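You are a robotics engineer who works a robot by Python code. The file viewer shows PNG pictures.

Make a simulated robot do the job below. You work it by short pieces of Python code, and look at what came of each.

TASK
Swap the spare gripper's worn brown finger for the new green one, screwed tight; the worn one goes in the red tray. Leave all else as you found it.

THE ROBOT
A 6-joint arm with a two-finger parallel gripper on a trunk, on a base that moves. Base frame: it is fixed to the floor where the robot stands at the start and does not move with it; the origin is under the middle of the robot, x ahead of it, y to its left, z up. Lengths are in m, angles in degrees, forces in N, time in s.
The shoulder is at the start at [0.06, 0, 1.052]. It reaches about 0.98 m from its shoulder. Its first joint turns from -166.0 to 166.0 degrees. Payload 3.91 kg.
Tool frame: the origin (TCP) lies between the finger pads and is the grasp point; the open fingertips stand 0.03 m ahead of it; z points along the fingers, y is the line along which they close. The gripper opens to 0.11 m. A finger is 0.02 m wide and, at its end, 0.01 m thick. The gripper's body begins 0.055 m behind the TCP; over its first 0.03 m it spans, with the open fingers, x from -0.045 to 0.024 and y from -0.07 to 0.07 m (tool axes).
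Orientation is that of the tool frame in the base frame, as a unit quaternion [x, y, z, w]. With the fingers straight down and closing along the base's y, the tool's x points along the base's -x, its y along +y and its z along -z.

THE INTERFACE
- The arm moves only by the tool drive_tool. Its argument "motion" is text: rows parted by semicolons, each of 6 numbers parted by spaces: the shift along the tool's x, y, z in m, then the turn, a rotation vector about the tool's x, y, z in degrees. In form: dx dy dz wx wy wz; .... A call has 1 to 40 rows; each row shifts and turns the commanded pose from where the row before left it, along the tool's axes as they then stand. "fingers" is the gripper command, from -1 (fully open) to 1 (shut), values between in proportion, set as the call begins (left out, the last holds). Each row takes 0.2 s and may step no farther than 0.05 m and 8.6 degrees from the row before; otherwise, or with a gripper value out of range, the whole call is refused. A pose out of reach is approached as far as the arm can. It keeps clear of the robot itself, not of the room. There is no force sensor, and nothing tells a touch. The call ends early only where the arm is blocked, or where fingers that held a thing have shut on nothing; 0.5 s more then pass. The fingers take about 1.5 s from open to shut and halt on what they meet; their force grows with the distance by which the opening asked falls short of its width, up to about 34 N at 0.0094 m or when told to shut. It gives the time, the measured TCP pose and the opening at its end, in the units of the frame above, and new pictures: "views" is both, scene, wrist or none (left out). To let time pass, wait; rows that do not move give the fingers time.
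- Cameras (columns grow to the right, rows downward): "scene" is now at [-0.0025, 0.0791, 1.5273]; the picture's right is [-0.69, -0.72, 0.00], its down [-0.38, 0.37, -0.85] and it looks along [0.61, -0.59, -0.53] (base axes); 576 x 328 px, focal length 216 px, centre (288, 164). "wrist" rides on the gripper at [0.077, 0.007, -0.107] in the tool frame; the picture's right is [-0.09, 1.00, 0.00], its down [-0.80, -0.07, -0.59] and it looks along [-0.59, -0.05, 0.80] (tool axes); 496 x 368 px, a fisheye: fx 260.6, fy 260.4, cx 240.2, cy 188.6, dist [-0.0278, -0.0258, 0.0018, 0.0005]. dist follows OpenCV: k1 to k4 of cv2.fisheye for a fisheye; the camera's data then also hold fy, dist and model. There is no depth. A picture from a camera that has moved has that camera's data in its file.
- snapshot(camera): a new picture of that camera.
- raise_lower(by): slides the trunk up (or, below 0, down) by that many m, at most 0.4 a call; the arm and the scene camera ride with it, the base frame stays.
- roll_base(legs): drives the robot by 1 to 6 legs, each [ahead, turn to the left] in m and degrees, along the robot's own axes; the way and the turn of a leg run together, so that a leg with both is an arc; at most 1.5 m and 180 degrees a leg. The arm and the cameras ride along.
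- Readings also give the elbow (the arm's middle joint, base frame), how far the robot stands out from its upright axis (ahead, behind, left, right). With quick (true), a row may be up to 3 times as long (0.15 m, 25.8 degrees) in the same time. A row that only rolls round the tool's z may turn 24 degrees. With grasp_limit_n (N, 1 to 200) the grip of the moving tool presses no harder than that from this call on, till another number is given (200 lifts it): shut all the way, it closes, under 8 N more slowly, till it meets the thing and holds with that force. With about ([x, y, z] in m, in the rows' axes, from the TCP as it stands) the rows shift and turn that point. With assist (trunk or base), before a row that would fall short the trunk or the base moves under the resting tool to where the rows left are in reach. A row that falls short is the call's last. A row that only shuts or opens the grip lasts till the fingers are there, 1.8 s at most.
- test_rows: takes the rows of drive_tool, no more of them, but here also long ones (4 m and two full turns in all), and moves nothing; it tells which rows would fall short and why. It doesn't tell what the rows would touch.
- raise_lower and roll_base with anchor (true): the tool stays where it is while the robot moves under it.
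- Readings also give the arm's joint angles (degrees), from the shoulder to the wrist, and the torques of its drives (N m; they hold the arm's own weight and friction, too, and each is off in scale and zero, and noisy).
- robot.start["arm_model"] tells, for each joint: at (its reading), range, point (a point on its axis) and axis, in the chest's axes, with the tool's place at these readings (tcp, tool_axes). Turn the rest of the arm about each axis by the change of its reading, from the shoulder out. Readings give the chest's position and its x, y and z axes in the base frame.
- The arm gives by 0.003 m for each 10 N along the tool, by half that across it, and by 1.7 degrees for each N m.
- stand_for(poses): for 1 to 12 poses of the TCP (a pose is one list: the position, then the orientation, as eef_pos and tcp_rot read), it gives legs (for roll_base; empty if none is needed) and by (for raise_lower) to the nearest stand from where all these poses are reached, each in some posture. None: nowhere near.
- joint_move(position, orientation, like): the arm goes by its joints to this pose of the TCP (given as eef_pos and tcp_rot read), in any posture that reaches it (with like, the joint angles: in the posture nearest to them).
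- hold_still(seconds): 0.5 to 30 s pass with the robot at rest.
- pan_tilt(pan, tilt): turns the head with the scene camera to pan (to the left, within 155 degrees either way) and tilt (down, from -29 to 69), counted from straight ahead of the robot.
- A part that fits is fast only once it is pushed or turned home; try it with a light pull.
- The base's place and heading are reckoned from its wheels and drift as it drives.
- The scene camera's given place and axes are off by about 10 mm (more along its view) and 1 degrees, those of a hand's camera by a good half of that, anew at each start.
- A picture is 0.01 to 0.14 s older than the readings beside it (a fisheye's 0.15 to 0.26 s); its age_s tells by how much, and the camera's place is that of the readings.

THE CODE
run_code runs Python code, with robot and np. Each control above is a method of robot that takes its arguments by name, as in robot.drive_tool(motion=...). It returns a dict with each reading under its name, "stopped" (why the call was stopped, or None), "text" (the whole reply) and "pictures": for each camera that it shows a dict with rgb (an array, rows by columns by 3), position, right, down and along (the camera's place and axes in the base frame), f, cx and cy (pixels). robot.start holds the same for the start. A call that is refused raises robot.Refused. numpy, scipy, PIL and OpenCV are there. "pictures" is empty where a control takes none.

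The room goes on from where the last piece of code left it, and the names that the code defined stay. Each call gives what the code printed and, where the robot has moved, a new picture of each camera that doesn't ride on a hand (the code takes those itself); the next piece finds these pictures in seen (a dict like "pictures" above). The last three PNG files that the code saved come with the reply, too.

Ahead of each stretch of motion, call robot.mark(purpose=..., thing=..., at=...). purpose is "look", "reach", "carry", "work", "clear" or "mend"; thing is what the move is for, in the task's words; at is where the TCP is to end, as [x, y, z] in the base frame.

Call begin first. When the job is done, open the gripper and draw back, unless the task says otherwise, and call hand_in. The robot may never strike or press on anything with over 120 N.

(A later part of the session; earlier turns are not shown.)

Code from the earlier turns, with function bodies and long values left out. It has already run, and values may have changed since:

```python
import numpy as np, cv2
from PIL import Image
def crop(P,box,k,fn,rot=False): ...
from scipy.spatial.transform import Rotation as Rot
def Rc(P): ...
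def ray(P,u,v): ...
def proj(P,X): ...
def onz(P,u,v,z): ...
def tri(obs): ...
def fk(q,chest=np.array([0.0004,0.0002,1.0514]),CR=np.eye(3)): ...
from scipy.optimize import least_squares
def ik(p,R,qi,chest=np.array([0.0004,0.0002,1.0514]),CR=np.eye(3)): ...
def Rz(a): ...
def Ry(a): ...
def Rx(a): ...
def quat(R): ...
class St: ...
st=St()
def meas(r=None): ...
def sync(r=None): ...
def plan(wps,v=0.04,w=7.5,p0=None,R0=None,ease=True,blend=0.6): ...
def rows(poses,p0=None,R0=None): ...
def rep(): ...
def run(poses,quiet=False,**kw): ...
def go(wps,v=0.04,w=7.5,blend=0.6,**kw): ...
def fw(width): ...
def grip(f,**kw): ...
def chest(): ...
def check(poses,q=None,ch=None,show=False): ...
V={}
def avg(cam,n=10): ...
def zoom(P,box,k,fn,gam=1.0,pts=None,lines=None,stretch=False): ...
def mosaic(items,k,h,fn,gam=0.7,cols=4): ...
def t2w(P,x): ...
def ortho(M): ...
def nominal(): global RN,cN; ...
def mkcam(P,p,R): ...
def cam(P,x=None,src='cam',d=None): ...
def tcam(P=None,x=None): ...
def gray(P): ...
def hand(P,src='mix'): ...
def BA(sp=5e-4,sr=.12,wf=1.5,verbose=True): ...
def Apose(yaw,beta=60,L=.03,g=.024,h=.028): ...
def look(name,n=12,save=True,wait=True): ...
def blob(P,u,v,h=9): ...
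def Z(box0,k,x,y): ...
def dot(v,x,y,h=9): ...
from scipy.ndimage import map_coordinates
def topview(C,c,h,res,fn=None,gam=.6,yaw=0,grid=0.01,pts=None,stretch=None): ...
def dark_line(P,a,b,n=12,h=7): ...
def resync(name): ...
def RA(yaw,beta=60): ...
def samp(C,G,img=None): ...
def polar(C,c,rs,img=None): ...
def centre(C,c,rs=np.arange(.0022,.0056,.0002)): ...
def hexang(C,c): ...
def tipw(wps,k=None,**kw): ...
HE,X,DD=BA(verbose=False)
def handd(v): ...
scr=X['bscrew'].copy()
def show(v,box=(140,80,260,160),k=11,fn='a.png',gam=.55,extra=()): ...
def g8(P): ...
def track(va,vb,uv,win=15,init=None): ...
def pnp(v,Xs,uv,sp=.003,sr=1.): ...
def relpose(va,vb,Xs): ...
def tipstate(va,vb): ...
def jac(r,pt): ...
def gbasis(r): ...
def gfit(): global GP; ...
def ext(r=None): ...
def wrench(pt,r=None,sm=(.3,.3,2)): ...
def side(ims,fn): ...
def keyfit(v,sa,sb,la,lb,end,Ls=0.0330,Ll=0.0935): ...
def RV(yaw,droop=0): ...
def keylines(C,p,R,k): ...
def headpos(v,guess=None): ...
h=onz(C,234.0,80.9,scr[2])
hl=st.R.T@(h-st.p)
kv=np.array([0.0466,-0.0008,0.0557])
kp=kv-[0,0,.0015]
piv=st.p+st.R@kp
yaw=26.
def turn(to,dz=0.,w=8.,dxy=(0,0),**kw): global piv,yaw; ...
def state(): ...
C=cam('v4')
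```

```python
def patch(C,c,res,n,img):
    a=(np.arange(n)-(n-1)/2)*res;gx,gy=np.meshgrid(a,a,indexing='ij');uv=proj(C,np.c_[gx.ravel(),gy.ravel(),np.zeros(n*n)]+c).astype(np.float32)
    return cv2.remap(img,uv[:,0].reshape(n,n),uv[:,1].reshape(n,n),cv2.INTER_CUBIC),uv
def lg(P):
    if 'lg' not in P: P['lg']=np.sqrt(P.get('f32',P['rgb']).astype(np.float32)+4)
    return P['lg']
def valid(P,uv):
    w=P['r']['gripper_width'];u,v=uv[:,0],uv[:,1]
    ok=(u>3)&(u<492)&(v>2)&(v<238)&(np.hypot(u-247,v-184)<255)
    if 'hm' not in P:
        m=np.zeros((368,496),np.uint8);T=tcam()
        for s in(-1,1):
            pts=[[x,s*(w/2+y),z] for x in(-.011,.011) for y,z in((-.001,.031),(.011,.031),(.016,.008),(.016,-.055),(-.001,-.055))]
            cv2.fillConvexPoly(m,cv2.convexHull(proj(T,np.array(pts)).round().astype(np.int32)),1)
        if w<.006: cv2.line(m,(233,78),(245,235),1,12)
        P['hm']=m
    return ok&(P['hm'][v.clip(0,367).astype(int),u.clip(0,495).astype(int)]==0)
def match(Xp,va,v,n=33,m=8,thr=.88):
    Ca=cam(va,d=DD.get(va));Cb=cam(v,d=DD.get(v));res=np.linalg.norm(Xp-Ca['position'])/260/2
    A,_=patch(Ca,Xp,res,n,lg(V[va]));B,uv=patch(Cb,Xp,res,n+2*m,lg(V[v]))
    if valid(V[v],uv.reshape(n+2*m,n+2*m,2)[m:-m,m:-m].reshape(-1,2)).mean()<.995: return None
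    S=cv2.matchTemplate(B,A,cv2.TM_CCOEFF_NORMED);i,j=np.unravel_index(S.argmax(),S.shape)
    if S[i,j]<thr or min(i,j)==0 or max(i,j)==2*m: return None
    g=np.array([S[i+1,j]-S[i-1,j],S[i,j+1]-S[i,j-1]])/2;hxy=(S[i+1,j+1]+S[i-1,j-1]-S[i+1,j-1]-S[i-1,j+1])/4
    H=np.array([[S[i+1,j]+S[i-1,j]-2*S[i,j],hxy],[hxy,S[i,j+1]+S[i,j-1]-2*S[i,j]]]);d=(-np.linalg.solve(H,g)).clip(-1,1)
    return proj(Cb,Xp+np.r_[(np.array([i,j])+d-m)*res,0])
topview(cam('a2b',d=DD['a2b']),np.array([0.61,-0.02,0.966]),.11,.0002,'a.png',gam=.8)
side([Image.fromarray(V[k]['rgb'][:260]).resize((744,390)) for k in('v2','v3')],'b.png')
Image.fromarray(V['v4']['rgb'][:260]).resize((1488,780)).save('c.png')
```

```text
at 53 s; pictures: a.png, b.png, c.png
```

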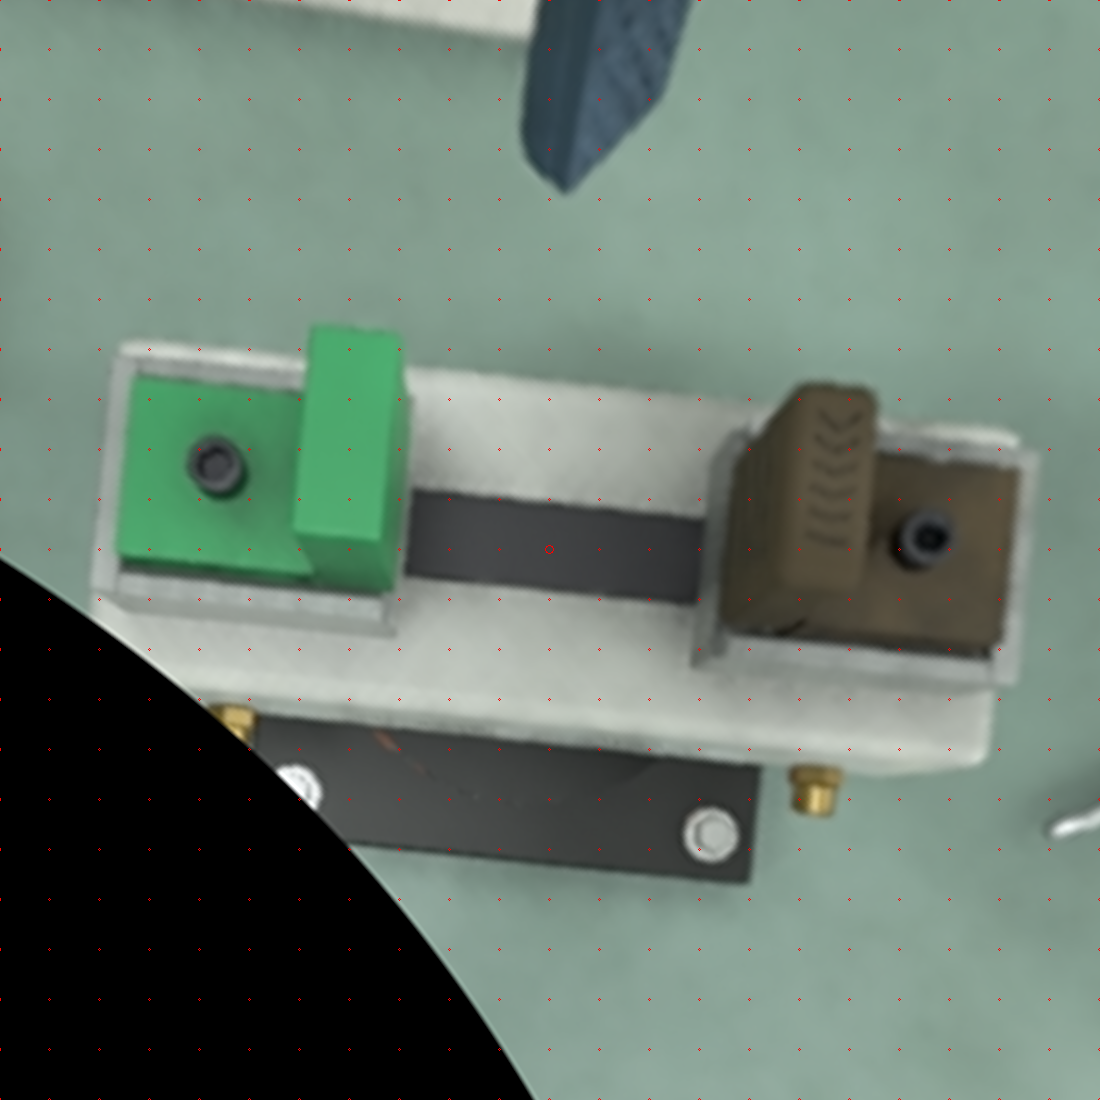

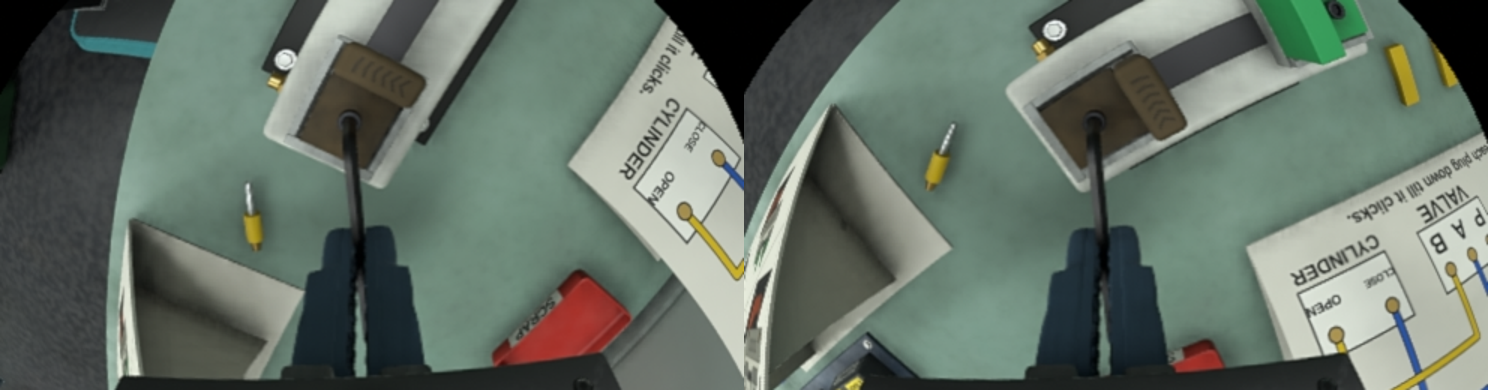

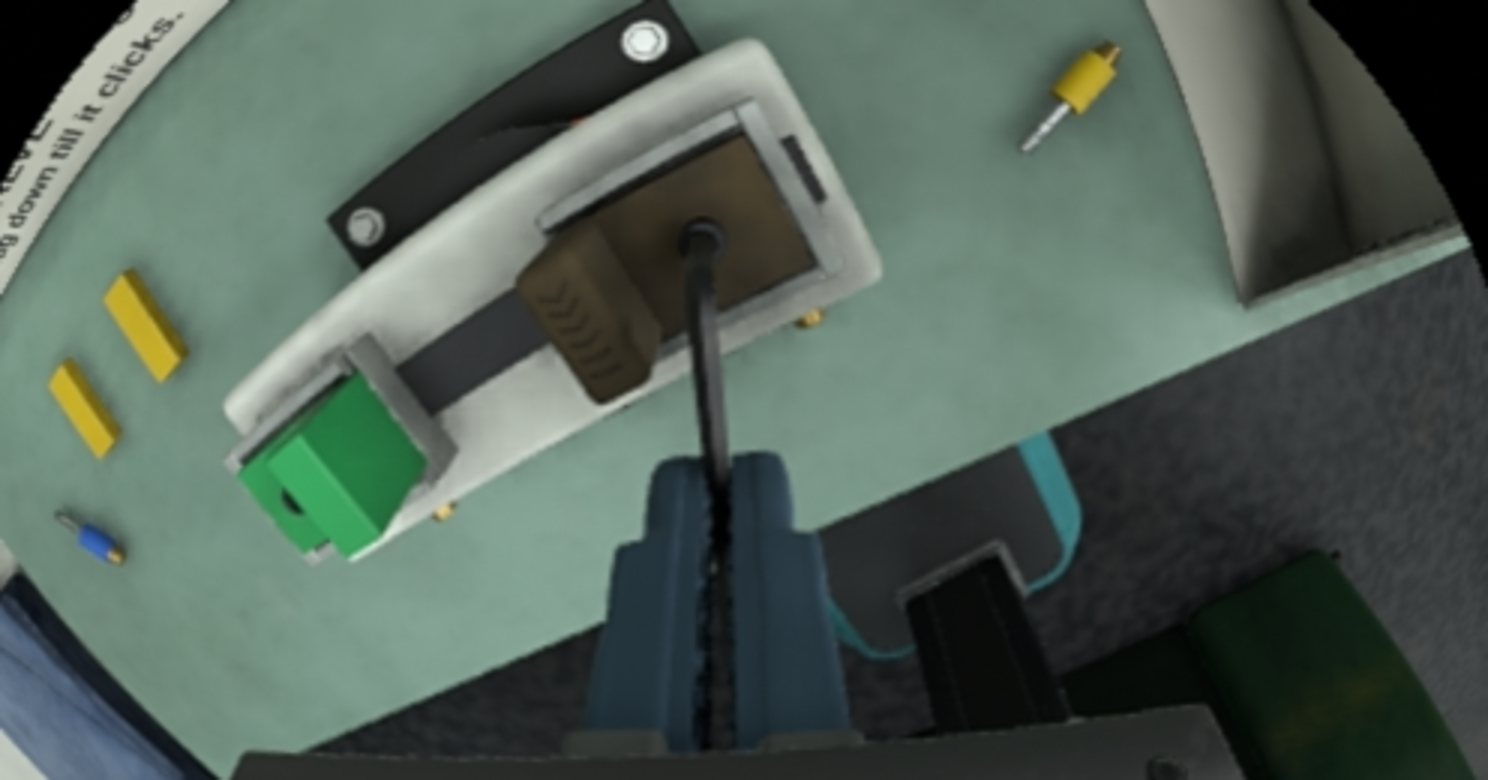

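```python
def rewind(to,up=0.008,off=(0,0,0),end=None):
    global yaw,piv
    ps=[(piv+[0,0,up*f]-RV(yaw)@kp,RV(yaw)) for f in(.35,.8,1)]
    n=int(np.ceil(abs(to-yaw)/22));wt=np.r_[.3,.7,np.ones(n-1),.6,.25];fr=np.cumsum(wt)/wt.sum()
    for f in fr: R=RV(yaw+f*(to-yaw));ps.append((piv+[0,0,up]+f*np.array(off)-R@kp,R))
    run(ps,quiet=True,quick=True);yaw=to;piv=piv+[0,0,up]+np.array(off)
piv0=piv.copy()
robot.mark(purpose='work',thing='reset the hex key for the next stroke',at=list(piv+[0,0,.012]-RV(-64)@kp))
rewind(-64,0.012,-0.009*RV(-64)[:,0]);look('v5',40,False);state();rep()
C=cam('v5');zoom(C,(170,30,310,140),8,'a.png',.55,pts=[proj(C,scr)])
c=centre(C,scr);print(c);hexang(C,c);topview(C,c,.006,.000015,'b.png',yaw=0,grid=.005,stretch=99,gam=1.5);
```

```text
t 58.1 yaw -64 lag 0.2 piv-scr [-9.8 -4.3  9. ] read [-9.7 -2.5 11.8] W [-0.39  0.34  0.33 -0.05 -0.06 -0.01] q7 141.3 0.02 g 0.0037 None
t 58.1 p [ 0.5539 -0.1069  1.0585] err mm [0.3 1.4 2.7] rot [0.33 0.08 0.24] w 0.0037 stop None
   q [12.3, 19.2, 0.0, 101.1, 0.3, 59.8, 141.3] tq [0.55, -16.11, 0.59, -7.87, 0.09, -0.14, 0.02] chest [0.0006, 0.0002, 1.0514]
[ 0.6052 -0.0814  0.9926]
corner dir 7.5 amp mm 0.042 [(1.8, -20, 0.5), (2.1, -20, 0.5), (2.4, 5, 0.5), (2.7, 2, 0.9), (3.0, 5, 1.2), (3.3, 8, 1.3), (3.6, 12, 0.6), (3.9, -27, 0.9)]
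at 58 s; pictures: scene, a.png, b.png
```

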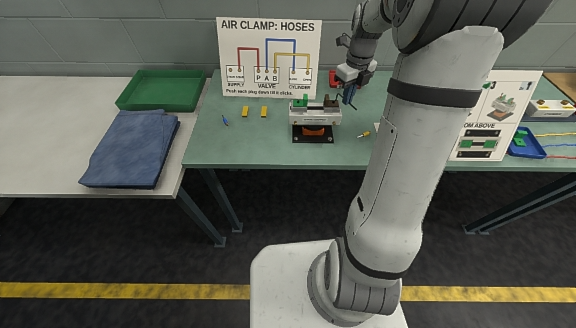

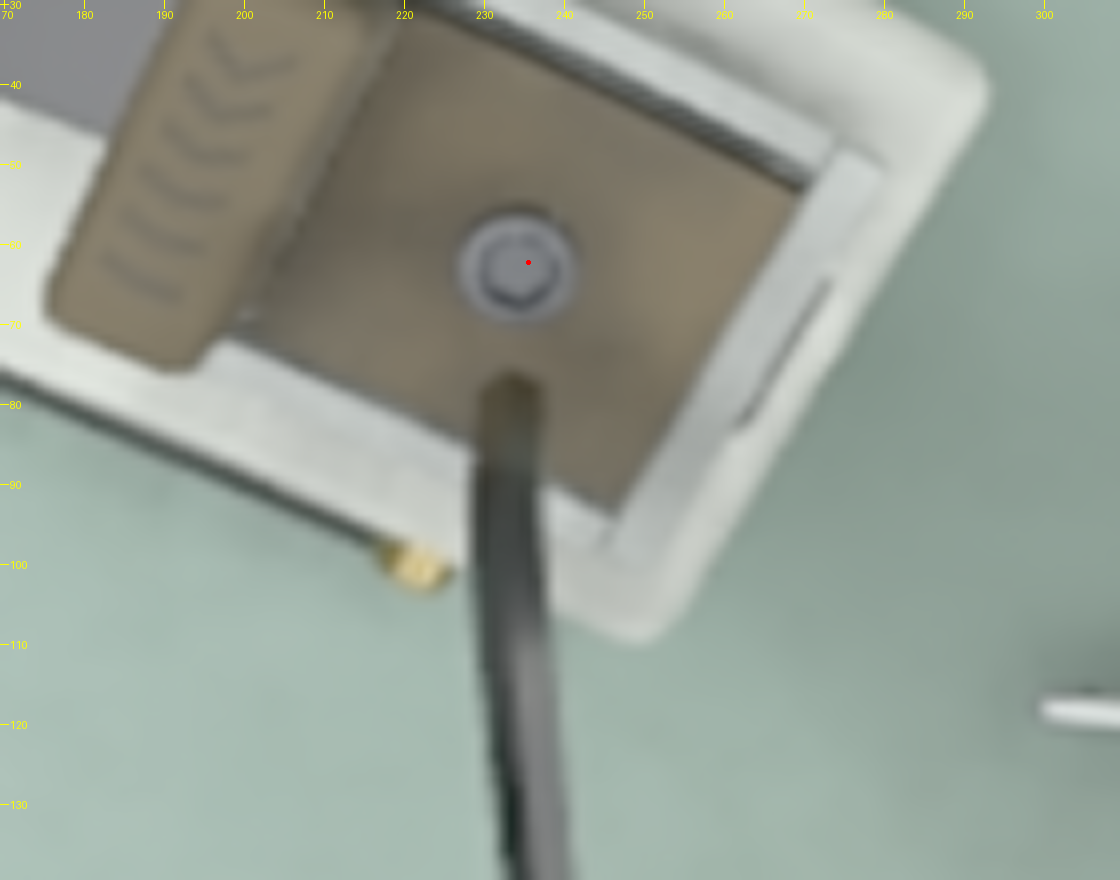

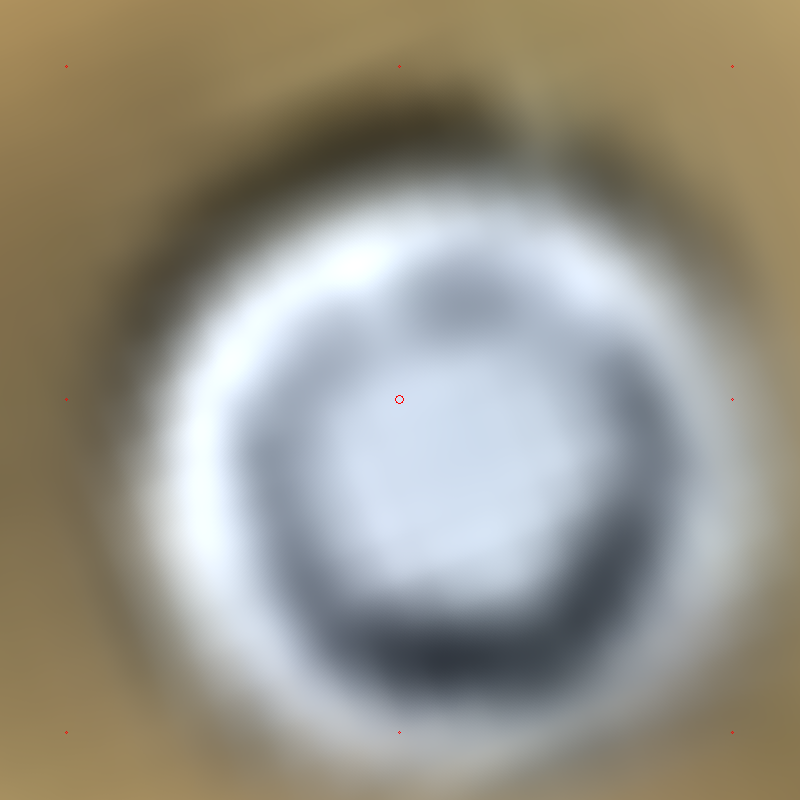

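```python
def findhead(v,z,guess=None,rng=.003):
    C=cam(v);g=(scr if guess is None else guess).copy();g[2]=z;f=V[v]['f32'];img=f[...,2]
    best=None
    for step,n in((.0004,int(rng/.0004)),(.0001,4)):
        for i in range(-n,n+1):
            for j in range(-n,n+1):
                c=g+[i*step,j*step,0];I,_=polar(C,c,np.array([.0029,.0040,.0055]),img);s=np.sort(2*I[1]-I[0]-I[2])[:100].mean()
                if best is None or s>best[0]: best=(s,c)
        g=best[1]
    return g
rise=0.0006
h=findhead('v5',scr[2]+rise);C=cam('v5');print(h,proj(C,h));hexang(C,h)
resync('v5');piv=st.p+st.R@kp
def insert(h,y,depth=0.0022):
    global piv,yaw
    run(tipw([(h+[0,0,.004],RV(y)),(h+[0,0,.002],RV(y))],k=kp,v=.005,blend=.3)+[(h+[0,0,dz]-RV(y)@kp,RV(y)) for dz in(0.0005,-0.001,-depth)],quiet=True)
    piv=h-[0,0,depth];yaw=y;return state()
robot.mark(purpose='work',thing='hex key into the screw\'s socket',at=list(h-RV(-61)@kp))
insert(h,-61);look('v6',8,False);state()
zoom(V['v6'],(170,30,310,140),8,'a.png',.55);
```

```text
[ 0.6039 -0.0823  0.9932] [234.2418  63.5115]
corner dir -16.3 amp mm 0.008 [(1.8, 29, 0.7), (2.1, 29, 1.1), (2.4, 28, 1.7), (2.7, -3, 1.8), (3.0, -3, 1.4), (3.3, -5, 1.0), (3.6, -8, 1.1), (3.9, 21, 1.0)]
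t 59.9 yaw -61 lag -0.3 piv-scr [-1.   0.5 -1.6] read [-0.9 -0.3 -3. ] W [-1.39 -0.54  1.98  0.36 -0.16  0.06] q7 139.2 0.1 g 0.0037 None
t 60.4 yaw -61 lag -0.3 piv-scr [-1.   0.5 -1.6] read [-0.9 -0.3 -3. ] W [-1.6   0.54  1.38 -0.01 -0.16 -0.02] q7 139.2 0.05 g 0.0037 None
at 60 s; pictures: scene, a.png
```

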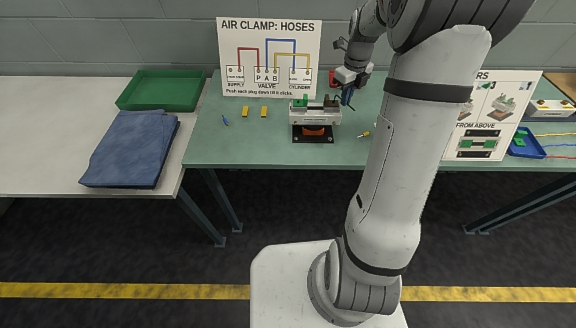

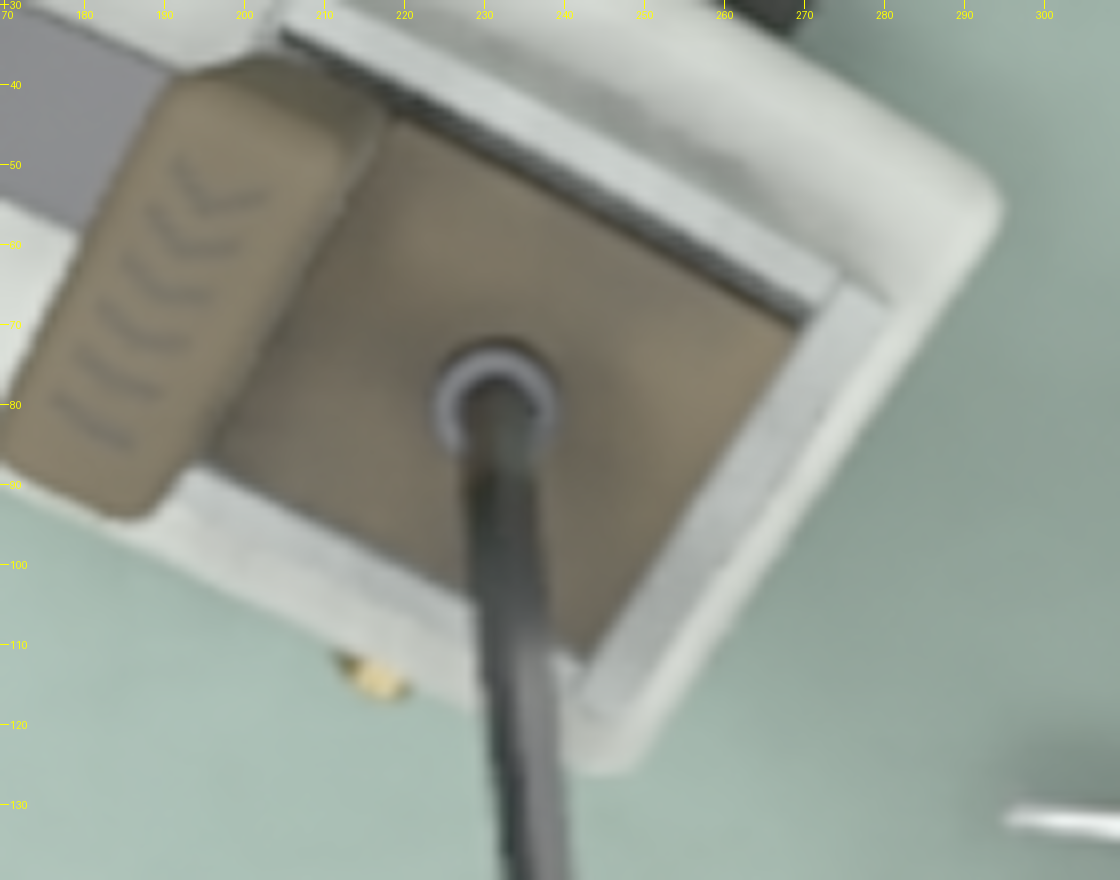

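```python
total=216
robot.mark(purpose='work',thing='unscrew the screw with the hex key',at=list(piv-RV(240)@kp))
turn(240,0.0004,w=8.3,dxy=(-.0003,0));total+=300
look('v7',8,False);state();zoom(V['v7'],(170,30,310,140),8,'a.png',.55);
```

```text
t 68.5 yaw 240 lag 0.5 piv-scr [-1.3  0.5 -1.2] read [-2.2  0.  -1.4] W [-0.74  1.92  3.09  0.   -0.03  0.  ] q7 -157.2 0.07 g 0.0037 None
t 69.0 yaw 240 lag 0.6 piv-scr [-1.3  0.5 -1.2] read [-2.1  0.1 -1.4] W [-2.06  1.76  1.25  0.14 -0.05  0.02] q7 -157.2 0.06 g 0.0037 None
at 69 s; pictures: scene, a.png
```

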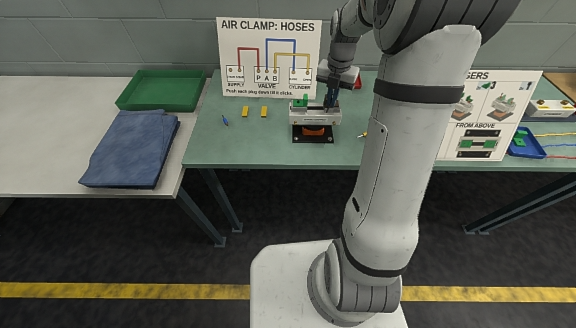

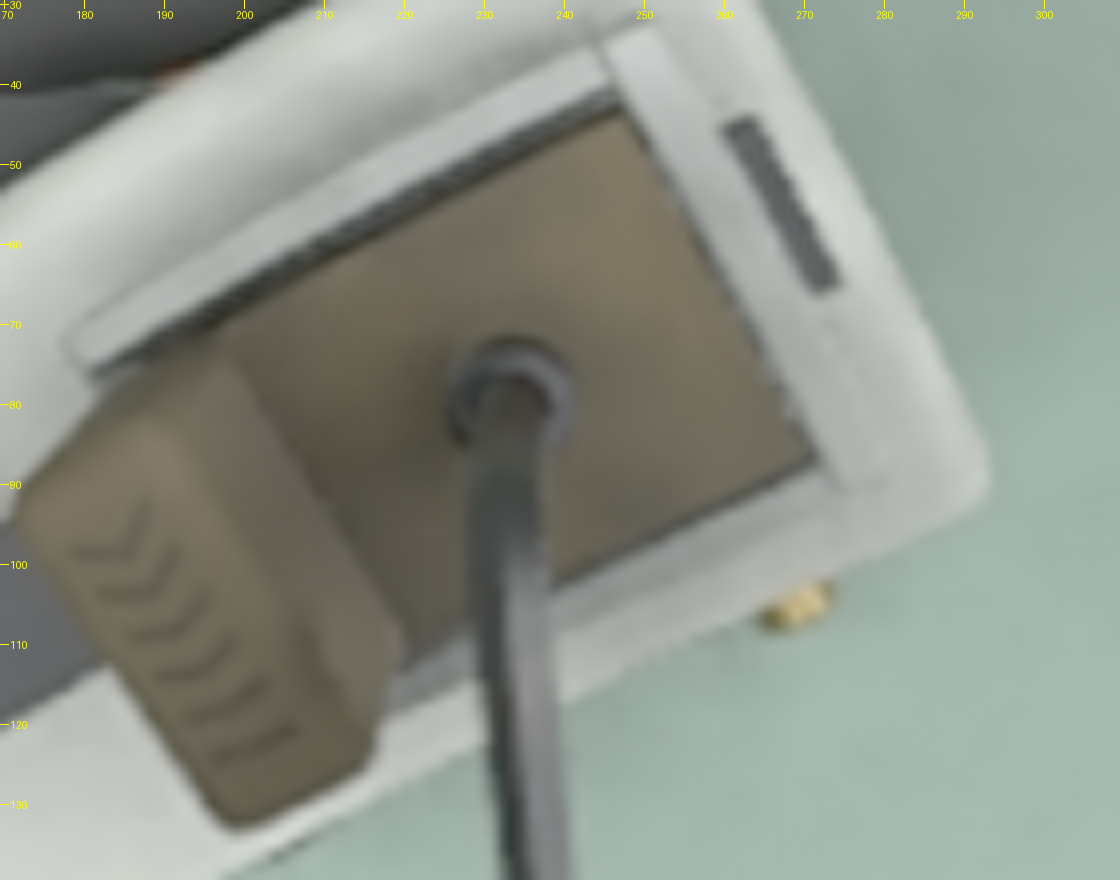

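```python
SY=-6.2;RS=Rz(SY)
BOX=[((-.032,-.032,.92),(.032,.157,.966)),((-.021,-.023,.96),(.021,.034,.981)),((-.021,.091,.96),(.021,.148,.981)),((-.016,.093,.97),(.016,.143,.9865)),((-.016,.093,.97),(.016,.107,1.0125)),((-.016,-.018,.97),(.016,.032,.9865)),((-.016,.018,.97),(.016,.032,1.0125))]
def cast(C,u,v,nb=7):
    o,d=ray(C,u,v);ol=RS.T@(o-[scr[0],scr[1],0]);dl=RS.T@d;tb=(0.855-o[2])/d[2] if d[2]<0 else 9
    for lo,hi in BOX[:nb]:
        t1=(np.array(lo)-.0015-ol)/dl;t2=(np.array(hi)+[.0015,.0015,0]-ol)/dl;a=np.minimum(t1,t2).max();b=np.maximum(t1,t2).min()
        if 0<a<b: tb=min(tb,a)
    return o+tb*d
def feats(v,nb=7,excl=0.012):
    C=cam(v,d=DD.get(v));yy,xx=np.mgrid[:368,:496];m=valid(V[v],np.c_[xx.ravel(),yy.ravel()].astype(float)).reshape(368,496).astype(np.uint8);m=cv2.erode(m,np.ones((19,19),np.uint8))
    f=cv2.goodFeaturesToTrack(g8(V[v]),90,.02,7,mask=m,blockSize=5).reshape(-1,2);Xs=np.array([cast(C,*a,nb) for a in f])
    return Xs[(Xs[:,0]>.46)&(Xs[:,0]<.79)&(Xs[:,1]>-.27)&(Xs[:,1]<.4)&(np.linalg.norm((Xs-scr)[:,:2],axis=1)>excl)]
def pnp(v,Xs,uv,sp=.003,sr=1.):
    P=V[v];p0,R0=hand(P);Rh=Rot.from_rotvec(HE[3:]).as_matrix()@RN
    def f(d):
        R=Rot.from_rotvec(d[3:]).as_matrix()@R0
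        return np.r_[(proj(mkcam(P,p0+d[:3]+R@(cN+HE[:3]),R@Rh),Xs)-uv).ravel()/.2,d[:3]/sp,d[3:]/np.radians(sr)]
    r=least_squares(f,np.zeros(6),x_scale=1e-3,loss='soft_l1');r=least_squares(f,r.x,x_scale=1e-3,loss='cauchy');DD[v]=r.x
    print(v,'true-read',np.round(np.r_[r.x[:3]*1e3,np.degrees(r.x[3:])],2),'n',len(Xs),'med res %.2f'%np.median(np.hypot(*(r.fun[:-6].reshape(-1,2).T))*.2));return r.x
DD['v4']=np.zeros(6);DD['v6']=np.zeros(6);F4=feats('v4');F6=feats('v6')
def tipz(ref,F,v):
    relpose(ref,v,F);p,R=handd(v);p0,R0=handd(ref);d=(p+R@kp-p0-R0@kp)*1e3;print('  tip vs',ref,np.round(d,2),'rot',np.round(Rot.from_matrix(R@R0.T).as_rotvec(degrees=True),2));return d
tipz('v4',F4,'v7');
```

```text
v7 true-read [ 1.    1.02 -1.09 -0.02 -0.06 -0.12] n 72 med res 0.14
  tip vs v4 [-0.55  0.18 -0.36] rot [-0.11  0.16  0.22]
at 69 s; pictures: none, as the robot has not moved
```

```python
nv=8
def reset(to,up=0.0065,dxy=(0,0),dz=0.):
    global piv
    robot.mark(purpose='work',thing='reset the hex key for the next stroke',at=list(piv-RV(to)@kp))
    rewind(to,up,(dxy[0],dxy[1],0))
    run([(piv+[0,0,(dz-up)*f]-RV(to)@kp,RV(to)) for f in(.35,.6,.8,1)],quiet=True);piv=piv+[0,0,dz-up];return state()
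def snap(ref,F):
    global nv
    v='v%d'%nv;nv+=1;look(v,8,False);w=state();return tipz(ref,F,v),w
reset(-61,dxy=(-.0003,.0002));d,w=snap('v6',F6);a=zoom(V['v8'],(180,40,290,130),6,None,.55)
if w[2]<6 and d[2]<2:
    robot.mark(purpose='work',thing='unscrew the screw with the hex key',at=list(piv-RV(240)@kp))
    turn(240,0.0004,w=8.3);total+=300;snap('v4',F4);side([a,zoom(V['v9'],(180,40,290,130),6,None,.55)],'a.png')
else: a.save('a.png')
```

```text
t 74.4 yaw -61 lag 0.3 piv-scr [-1.6  0.7 -1.2] read [-1.1 -0.5 -2.1] W [-3.38 -0.36  3.72  0.14 -0.15  0.03] q7 138.8 0.11 g 0.0037 None
t 74.9 yaw -61 lag 0.3 piv-scr [-1.6  0.7 -1.2] read [-1.1 -0.5 -2.1] W [-2.55 -0.91  3.28  0.19 -0.03  0.05] q7 138.8 0.09 g 0.0037 None
v8 true-read [-0.14  0.27 -0.47  0.09  0.1  -0.  ] n 42 med res 0.19
  tip vs v6 [-0.52  0.44  0.26] rot [-0.02  0.05  0.52]
t 83.0 yaw 240 lag 0.6 piv-scr [-1.6  0.7 -0.8] read [-1.8  1.8 -0.4] W [-2.78  3.71  3.52  0.04 -0.    0.05] q7 -157.7 0.15 g 0.0037 None
t 83.5 yaw 240 lag 0.6 piv-scr [-1.6  0.7 -0.8] read [-1.9  1.6 -0.4] W [-3.21  3.72  4.33  0.05 -0.12  0.05] q7 -157.7 0.14 g 0.0037 None
v9 true-read [ 0.13 -0.74 -1.7   0.01  0.05 -0.08] n 72 med res 0.19
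  tip vs v4 [-1.01  0.02 -0.3 ] rot [0.19 0.12 0.31]
at 83 s; pictures: scene, a.png
```

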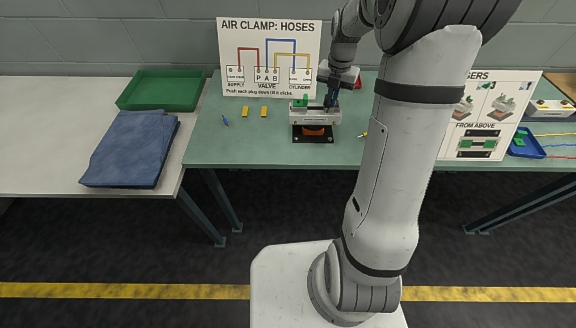

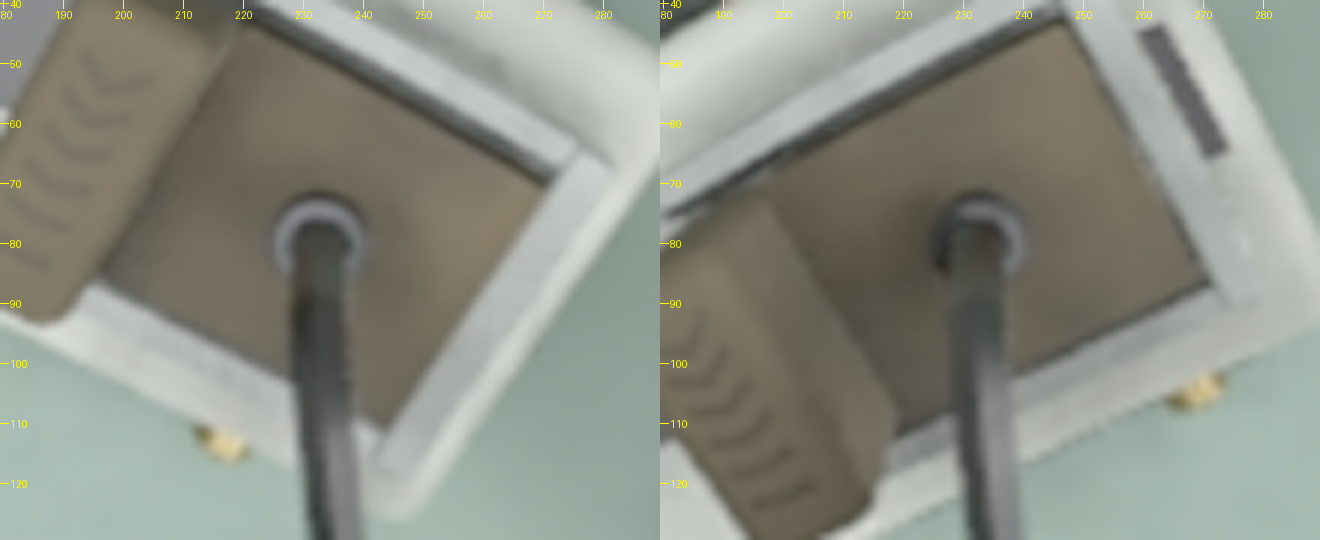

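```python
def headuv(v):
    g=V[v]['f32'][...,2];th=np.radians(np.arange(-125,126,5));best=None
    for u in np.arange(230,236,.1):
        for w_ in np.arange(76,84,.1):
            I=[map_coordinates(g,[w_-r*np.cos(th),u+r*np.sin(th)],order=1) for r in(4.6,6.3,8.2)];s=(2*I[1]-I[0]-I[2]).mean()
            if best is None or s>best[0]: best=(s,u,w_)
    return np.round(best[1:],2)
for v in('v2','v3','v4','v6','v7','v8','v9'): print(v,headuv(v))
kp=kp+[0.0009,0,-0.0011];piv=st.p+st.R@kp;piv[:2]-=(st.R@np.array([.0009,0,0]))[:2]
reset(-61,dz=0.0007);d,w=snap('v6',F6);a=zoom(V['v10'],(180,40,290,130),6,None,.55);print(headuv('v10'))
if w[2]<6 and d[2]<2.5:
    robot.mark(purpose='work',thing='unscrew the screw with the hex key',at=list(piv-RV(240)@kp))
    turn(240,0.00085,w=8.3);total+=300;snap('v4',F4);print(headuv('v11'));side([a,zoom(V['v11'],(180,40,290,130),6,None,.55)],'a.png')
else: a.save('a.png')
```

```text
v2 [232.4  81.8]
v3 [232.9  82.1]
v4 [233.6  81.2]
v6 [231.5  81.1]
v7 [233.5  80.8]
v8 [232.7  80.7]
v9 [232.8  80.7]
t 88.8 yaw -61 lag 0.5 piv-scr [-1.6  0.7  1. ] read [-0.3  1.6 -0.3] W [ 0.48  1.98  0.71  0.08 -0.14 -0.07] q7 138.3 0.02 g 0.0037 None
t 89.3 yaw -61 lag 0.5 piv-scr [-1.6  0.7  1. ] read [-0.3  1.5 -0.4] W [ 0.49  2.23  0.59  0.03 -0.1   0.05] q7 138.3 0.14 g 0.0037 None
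v10 true-read [ 0.14 -0.88 -0.64  0.03  0.18 -0.06] n 42 med res 0.26
  tip vs v6 [-0.76  0.25  0.77] rot [ 0.18 -0.03  0.66]
[232.5  80.2]
t 97.4 yaw 240 lag 0.7 piv-scr [-1.6  0.7  1.8] read [-1.3  1.8 -0.5] W [-2.65  3.75  4.43 -0.24  0.   -0.07] q7 -157.5 0.02 g 0.0037 None
t 97.9 yaw 240 lag 0.7 piv-scr [-1.6  0.7  1.8] read [-1.3  1.8 -0.6] W [-2.03  2.36  3.19  0.25 -0.12  0.1 ] q7 -157.5 0.18 g 0.0037 None
v11 true-read [ 0.45 -1.35 -0.13  0.02  0.03 -0.07] n 72 med res 0.27
  tip vs v4 [-1.12 -0.25  0.37] rot [-0.08 -0.07  0.39]
[232.1  80.4]
at 98 s; pictures: scene, a.png
```

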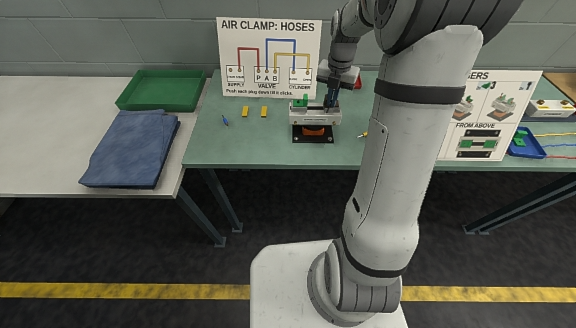

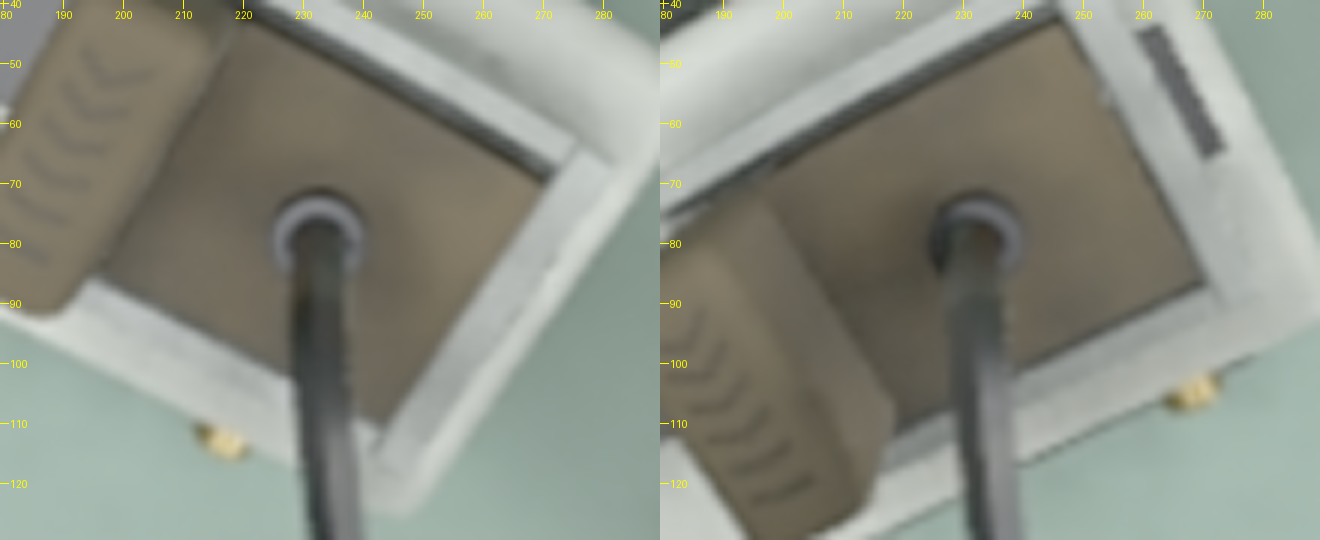

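```python
def cycle(dz0=0.0002,dz1=0.00085,dxy=(0,0)):
    global total
    reset(-61,dz=dz0,dxy=dxy);d,w=snap('v6',F6);v='v%d'%(nv-1);a=zoom(V[v],(195,50,275,120),5,None,.55);print(headuv(v))
    if w[2]>6.5: print('NOT SEATED');return [a],False
    robot.mark(purpose='work',thing='unscrew the screw with the hex key',at=list(piv-RV(240)@kp))
    turn(240,dz1,w=8.3);total+=300;d,w=snap('v4',F4);v='v%d'%(nv-1);print(headuv(v),'turns',total/360);return [a,zoom(V[v],(195,50,275,120),5,None,.55)],w[2]>1.5
kp=kp+[0.0003,0,0]
ims,ok=cycle()
if ok: i2,ok=cycle();ims+=i2
side(ims,'a.png')
```

```text
t 103.3 yaw -61 lag 0.5 piv-scr [-1.6  0.7  2. ] read [-0.7  0.4 -0.7] W [-0.1   0.08  1.45  0.18 -0.09  0.08] q7 138.4 0.11 g 0.0037 None
t 103.8 yaw -61 lag 0.5 piv-scr [-1.6  0.7  2. ] read [-0.7  0.4 -0.7] W [ 0.04  0.3   1.23  0.13 -0.02  0.05] q7 138.5 0.08 g 0.0037 None
v12 true-read [ 0.6  -0.11  0.01  0.    0.24 -0.05] n 42 med res 0.30
  tip vs v6 [-0.57 -0.1   1.22] rot [ 0.02 -0.04  0.66]
[231.9  80.3]
t 111.7 yaw 240 lag 0.9 piv-scr [-1.6  0.7  2.9] read [-0.6  1.4  0.2] W [0.01 1.4  3.05 0.21 0.02 0.06] q7 -158.0 0.14 g 0.0037 None
t 112.2 yaw 240 lag 0.9 piv-scr [-1.6  0.7  2.9] read [-0.5  1.5  0.2] W [-1.08  0.83  3.54  0.18 -0.11  0.06] q7 -157.9 0.09 g 0.0037 None
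v13 true-read [-0.41 -0.85 -0.63  0.06  0.11 -0.04] n 72 med res 0.28
  tip vs v4 [-1.36  0.28  0.45] rot [-0.06 -0.28  0.82]
[232.7  79.8] turns 3.933333333333333
t 117.7 yaw -61 lag 0.8 piv-scr [-1.6  0.7  3.1] read [-0.7  0.6  0.5] W [-2.85  0.23  2.41 -0.14  0.01  0.01] q7 138.3 0.09 g 0.0037 None
t 118.2 yaw -61 lag 0.8 piv-scr [-1.6  0.7  3.1] read [-0.8  0.6  0.6] W [-2.32 -0.43  1.01  0.14 -0.11  0.03] q7 138.1 0.09 g 0.0037 None
v14 true-read [ 0.31 -0.24 -1.21  0.09  0.19 -0.06] n 42 med res 0.29
  tip vs v6 [-1.29  0.1   1.14] rot [0.12 0.11 0.94]
[232.7  79.9]
t 126.1 yaw 240 lag 0.9 piv-scr [-1.6  0.7  3.9] read [-1.9  1.8 -0.1] W [-1.83  3.11  2.68  0.09 -0.05 -0.07] q7 -157.7 0.03 g 0.0037 None
t 126.6 yaw 240 lag 0.9 piv-scr [-1.6  0.7  3.9] read [-1.9  1.8 -0.1] W [-2.33  2.95  3.84  0.16 -0.03  0.05] q7 -157.7 0.14 g 0.0037 None
v15 true-read [ 0.62 -0.69 -0.23  0.09  0.2  -0.13] n 72 med res 0.26
  tip vs v4 [-1.71  0.62  0.54] rot [-0.16  0.1   0.72]
[232.9  79.3] turns 4.766666666666667
at 127 s; pictures: scene, a.png
```

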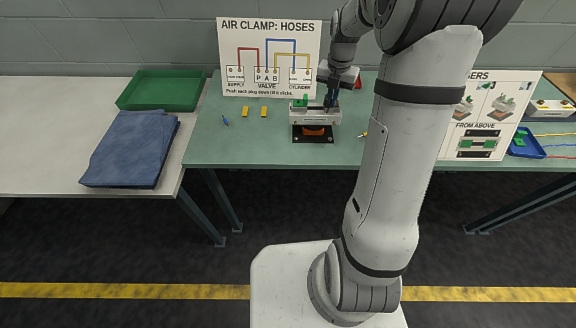

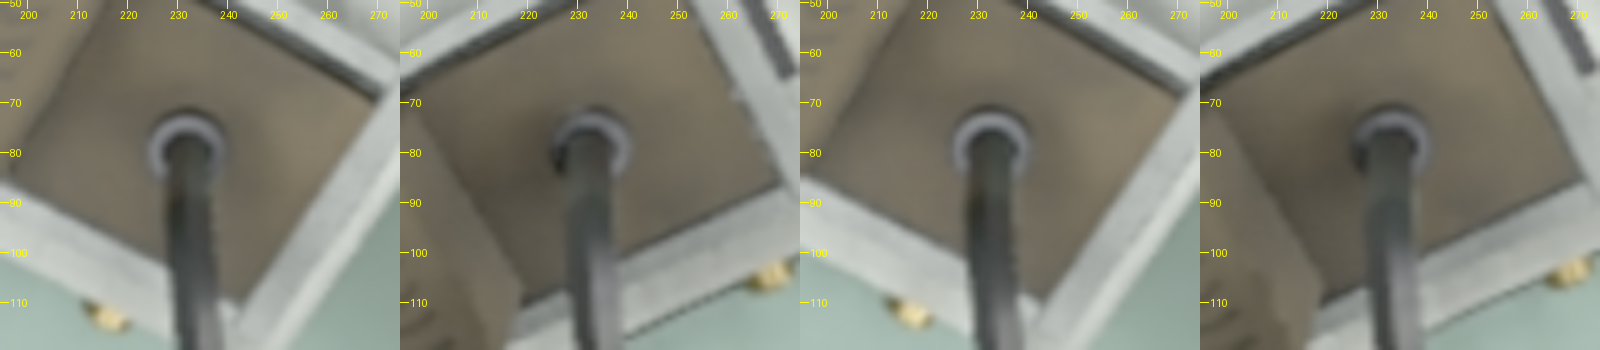

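```python
def headrise(v,ref):
    a=onz(cam(ref,d=DD[ref]),*headuv(ref),scr[2]+.0006);o,d=ray(cam(v,d=DD[v]),*headuv(v));t=((a-o)[:2]@d[:2])/(d[:2]@d[:2]);q=o+t*d
    return np.round([(q[2]-scr[2])*1e3,np.linalg.norm((q-a)[:2])*1e3],1)
print([headrise(v,'v4') for v in('v7','v9','v11','v13','v15')]);print([headrise(v,'v6') for v in('v8','v10','v12','v14')])
side([zoom(V[v],(215,60,255,245),7,None,.5) for v in('v2','v6','v10','v14','v4','v15')],'a.png')
```

```text
[array([1.4, 0.1]), array([2.4, 0.2]), array([2.2, 0. ]), array([2.8, 0.1]), array([3.5, 0.1])]
[array([1. , 0.1]), array([1.5, 0.1]), array([2. , 0.1]), array([3.3, 0.2])]
at 127 s; pictures: a.png
```

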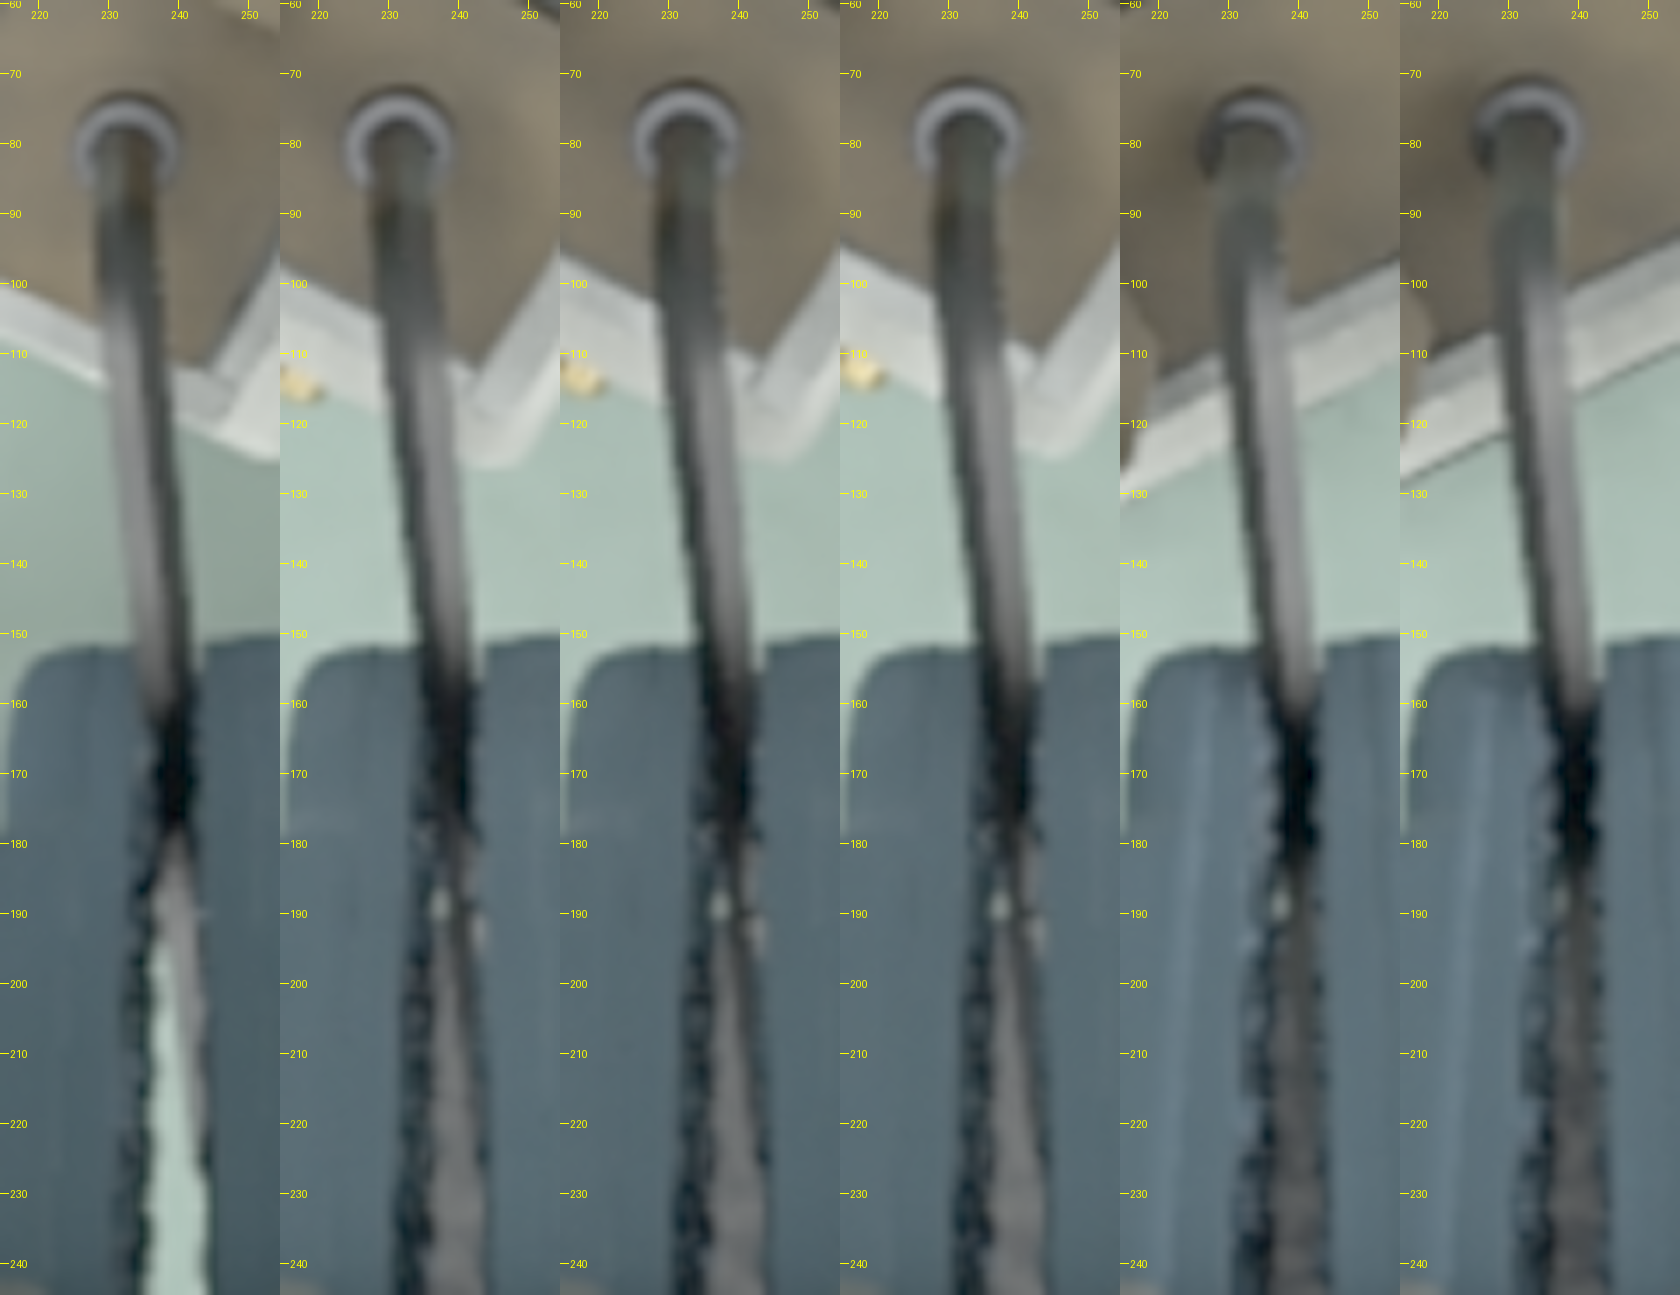

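```python
kp=kp+[0.0004,0,-0.0012];piv[2]+=0.0012
ims,ok=cycle(0.0004,0.0014,(0,.0002));print(headrise('v%d'%(nv-2),'v6'),headrise('v%d'%(nv-1),'v4'))
if ok: i2,ok=cycle(0.0003,0.0014);ims+=i2;print(headrise('v%d'%(nv-2),'v6'),headrise('v%d'%(nv-1),'v4'))
side(ims,'a.png')
```

```text
t 132.1 yaw -61 lag 0.9 piv-scr [-1.6  0.9  5.5] read [0.3 0.4 4.6] W [-0.94  0.02  5.54 -0.12  0.13 -0.  ] q7 137.9 0.02 g 0.0037 None
t 132.6 yaw -61 lag 0.9 piv-scr [-1.6  0.9  5.5] read [0.3 0.4 4.5] W [-1.19 -0.71  5.37  0.14 -0.08  0.05] q7 137.8 0.07 g 0.0037 None
v16 true-read [ 0.23  0.11 -0.94  0.01  0.14 -0.03] n 42 med res 0.36
  tip vs v6 [-0.44  0.04  4.01] rot [ 0.08 -0.4   1.09]
[232.1  79.9]
t 140.5 yaw 240 lag 1.1 piv-scr [-1.6  0.9  6.9] read [-0.8  2.   2.2] W [-3.22  1.73  2.91  0.15 -0.24 -0.  ] q7 -157.6 0.02 g 0.0037 None
t 141.0 yaw 240 lag 1.1 piv-scr [-1.6  0.9  6.9] read [-0.8  2.   2.2] W [-2.59  1.49  3.14  0.16 -0.03  0.03] q7 -157.6 0.05 g 0.0037 None
v17 true-read [ 0.11 -0.93 -0.94  0.08  0.18 -0.07] n 72 med res 0.37
  tip vs v4 [-1.97  0.73  0.98] rot [-0.36 -0.13  0.97]
[233.1  77.9] turns 5.6
[2.9 0.1] [1.1 0.2]
t 146.3 yaw -61 lag 1.0 piv-scr [-1.6  0.9  7.2] read [-0.8  0.2  3.1] W [-0.45  0.47  2.12 -0.18  0.03 -0.04] q7 137.9 -0.01 g 0.0037 None
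t 146.8 yaw -61 lag 1.0 piv-scr [-1.6  0.9  7.2] read [-0.8  0.2  3.1] W [-0.19 -0.62  1.95  0.18 -0.04  0.05] q7 137.9 0.05 g 0.0037 None
v18 true-read [ 0.6   0.3  -1.03  0.11  0.18 -0.04] n 42 med res 0.34
  tip vs v6 [-1.1   0.58  2.7 ] rot [0.16 0.17 1.2 ]
[233.6  79.5]
t 154.8 yaw 240 lag 1.0 piv-scr [-1.6  0.9  8.7] read [-1.3  1.2  2.7] W [-0.48  0.05  1.09  0.   -0.15  0.08] q7 -157.9 0.08 g 0.0037 None
t 155.3 yaw 240 lag 0.9 piv-scr [-1.6  0.9  8.7] read [-1.2  1.1  2.8] W [-0.84 -0.68  0.08  0.24 -0.15  0.09] q7 -157.7 0.07 g 0.0037 None
v19 true-read [ 0.51 -1.07 -1.02  0.15  0.15 -0.05] n 72 med res 0.30
  tip vs v4 [-1.58 -0.05  1.2 ] rot [-0.15  0.14  0.82]
[231.9  76. ] turns 6.433333333333334
[2.  0.2] [-7.7  0.4]
at 155 s; pictures: scene, a.png
```

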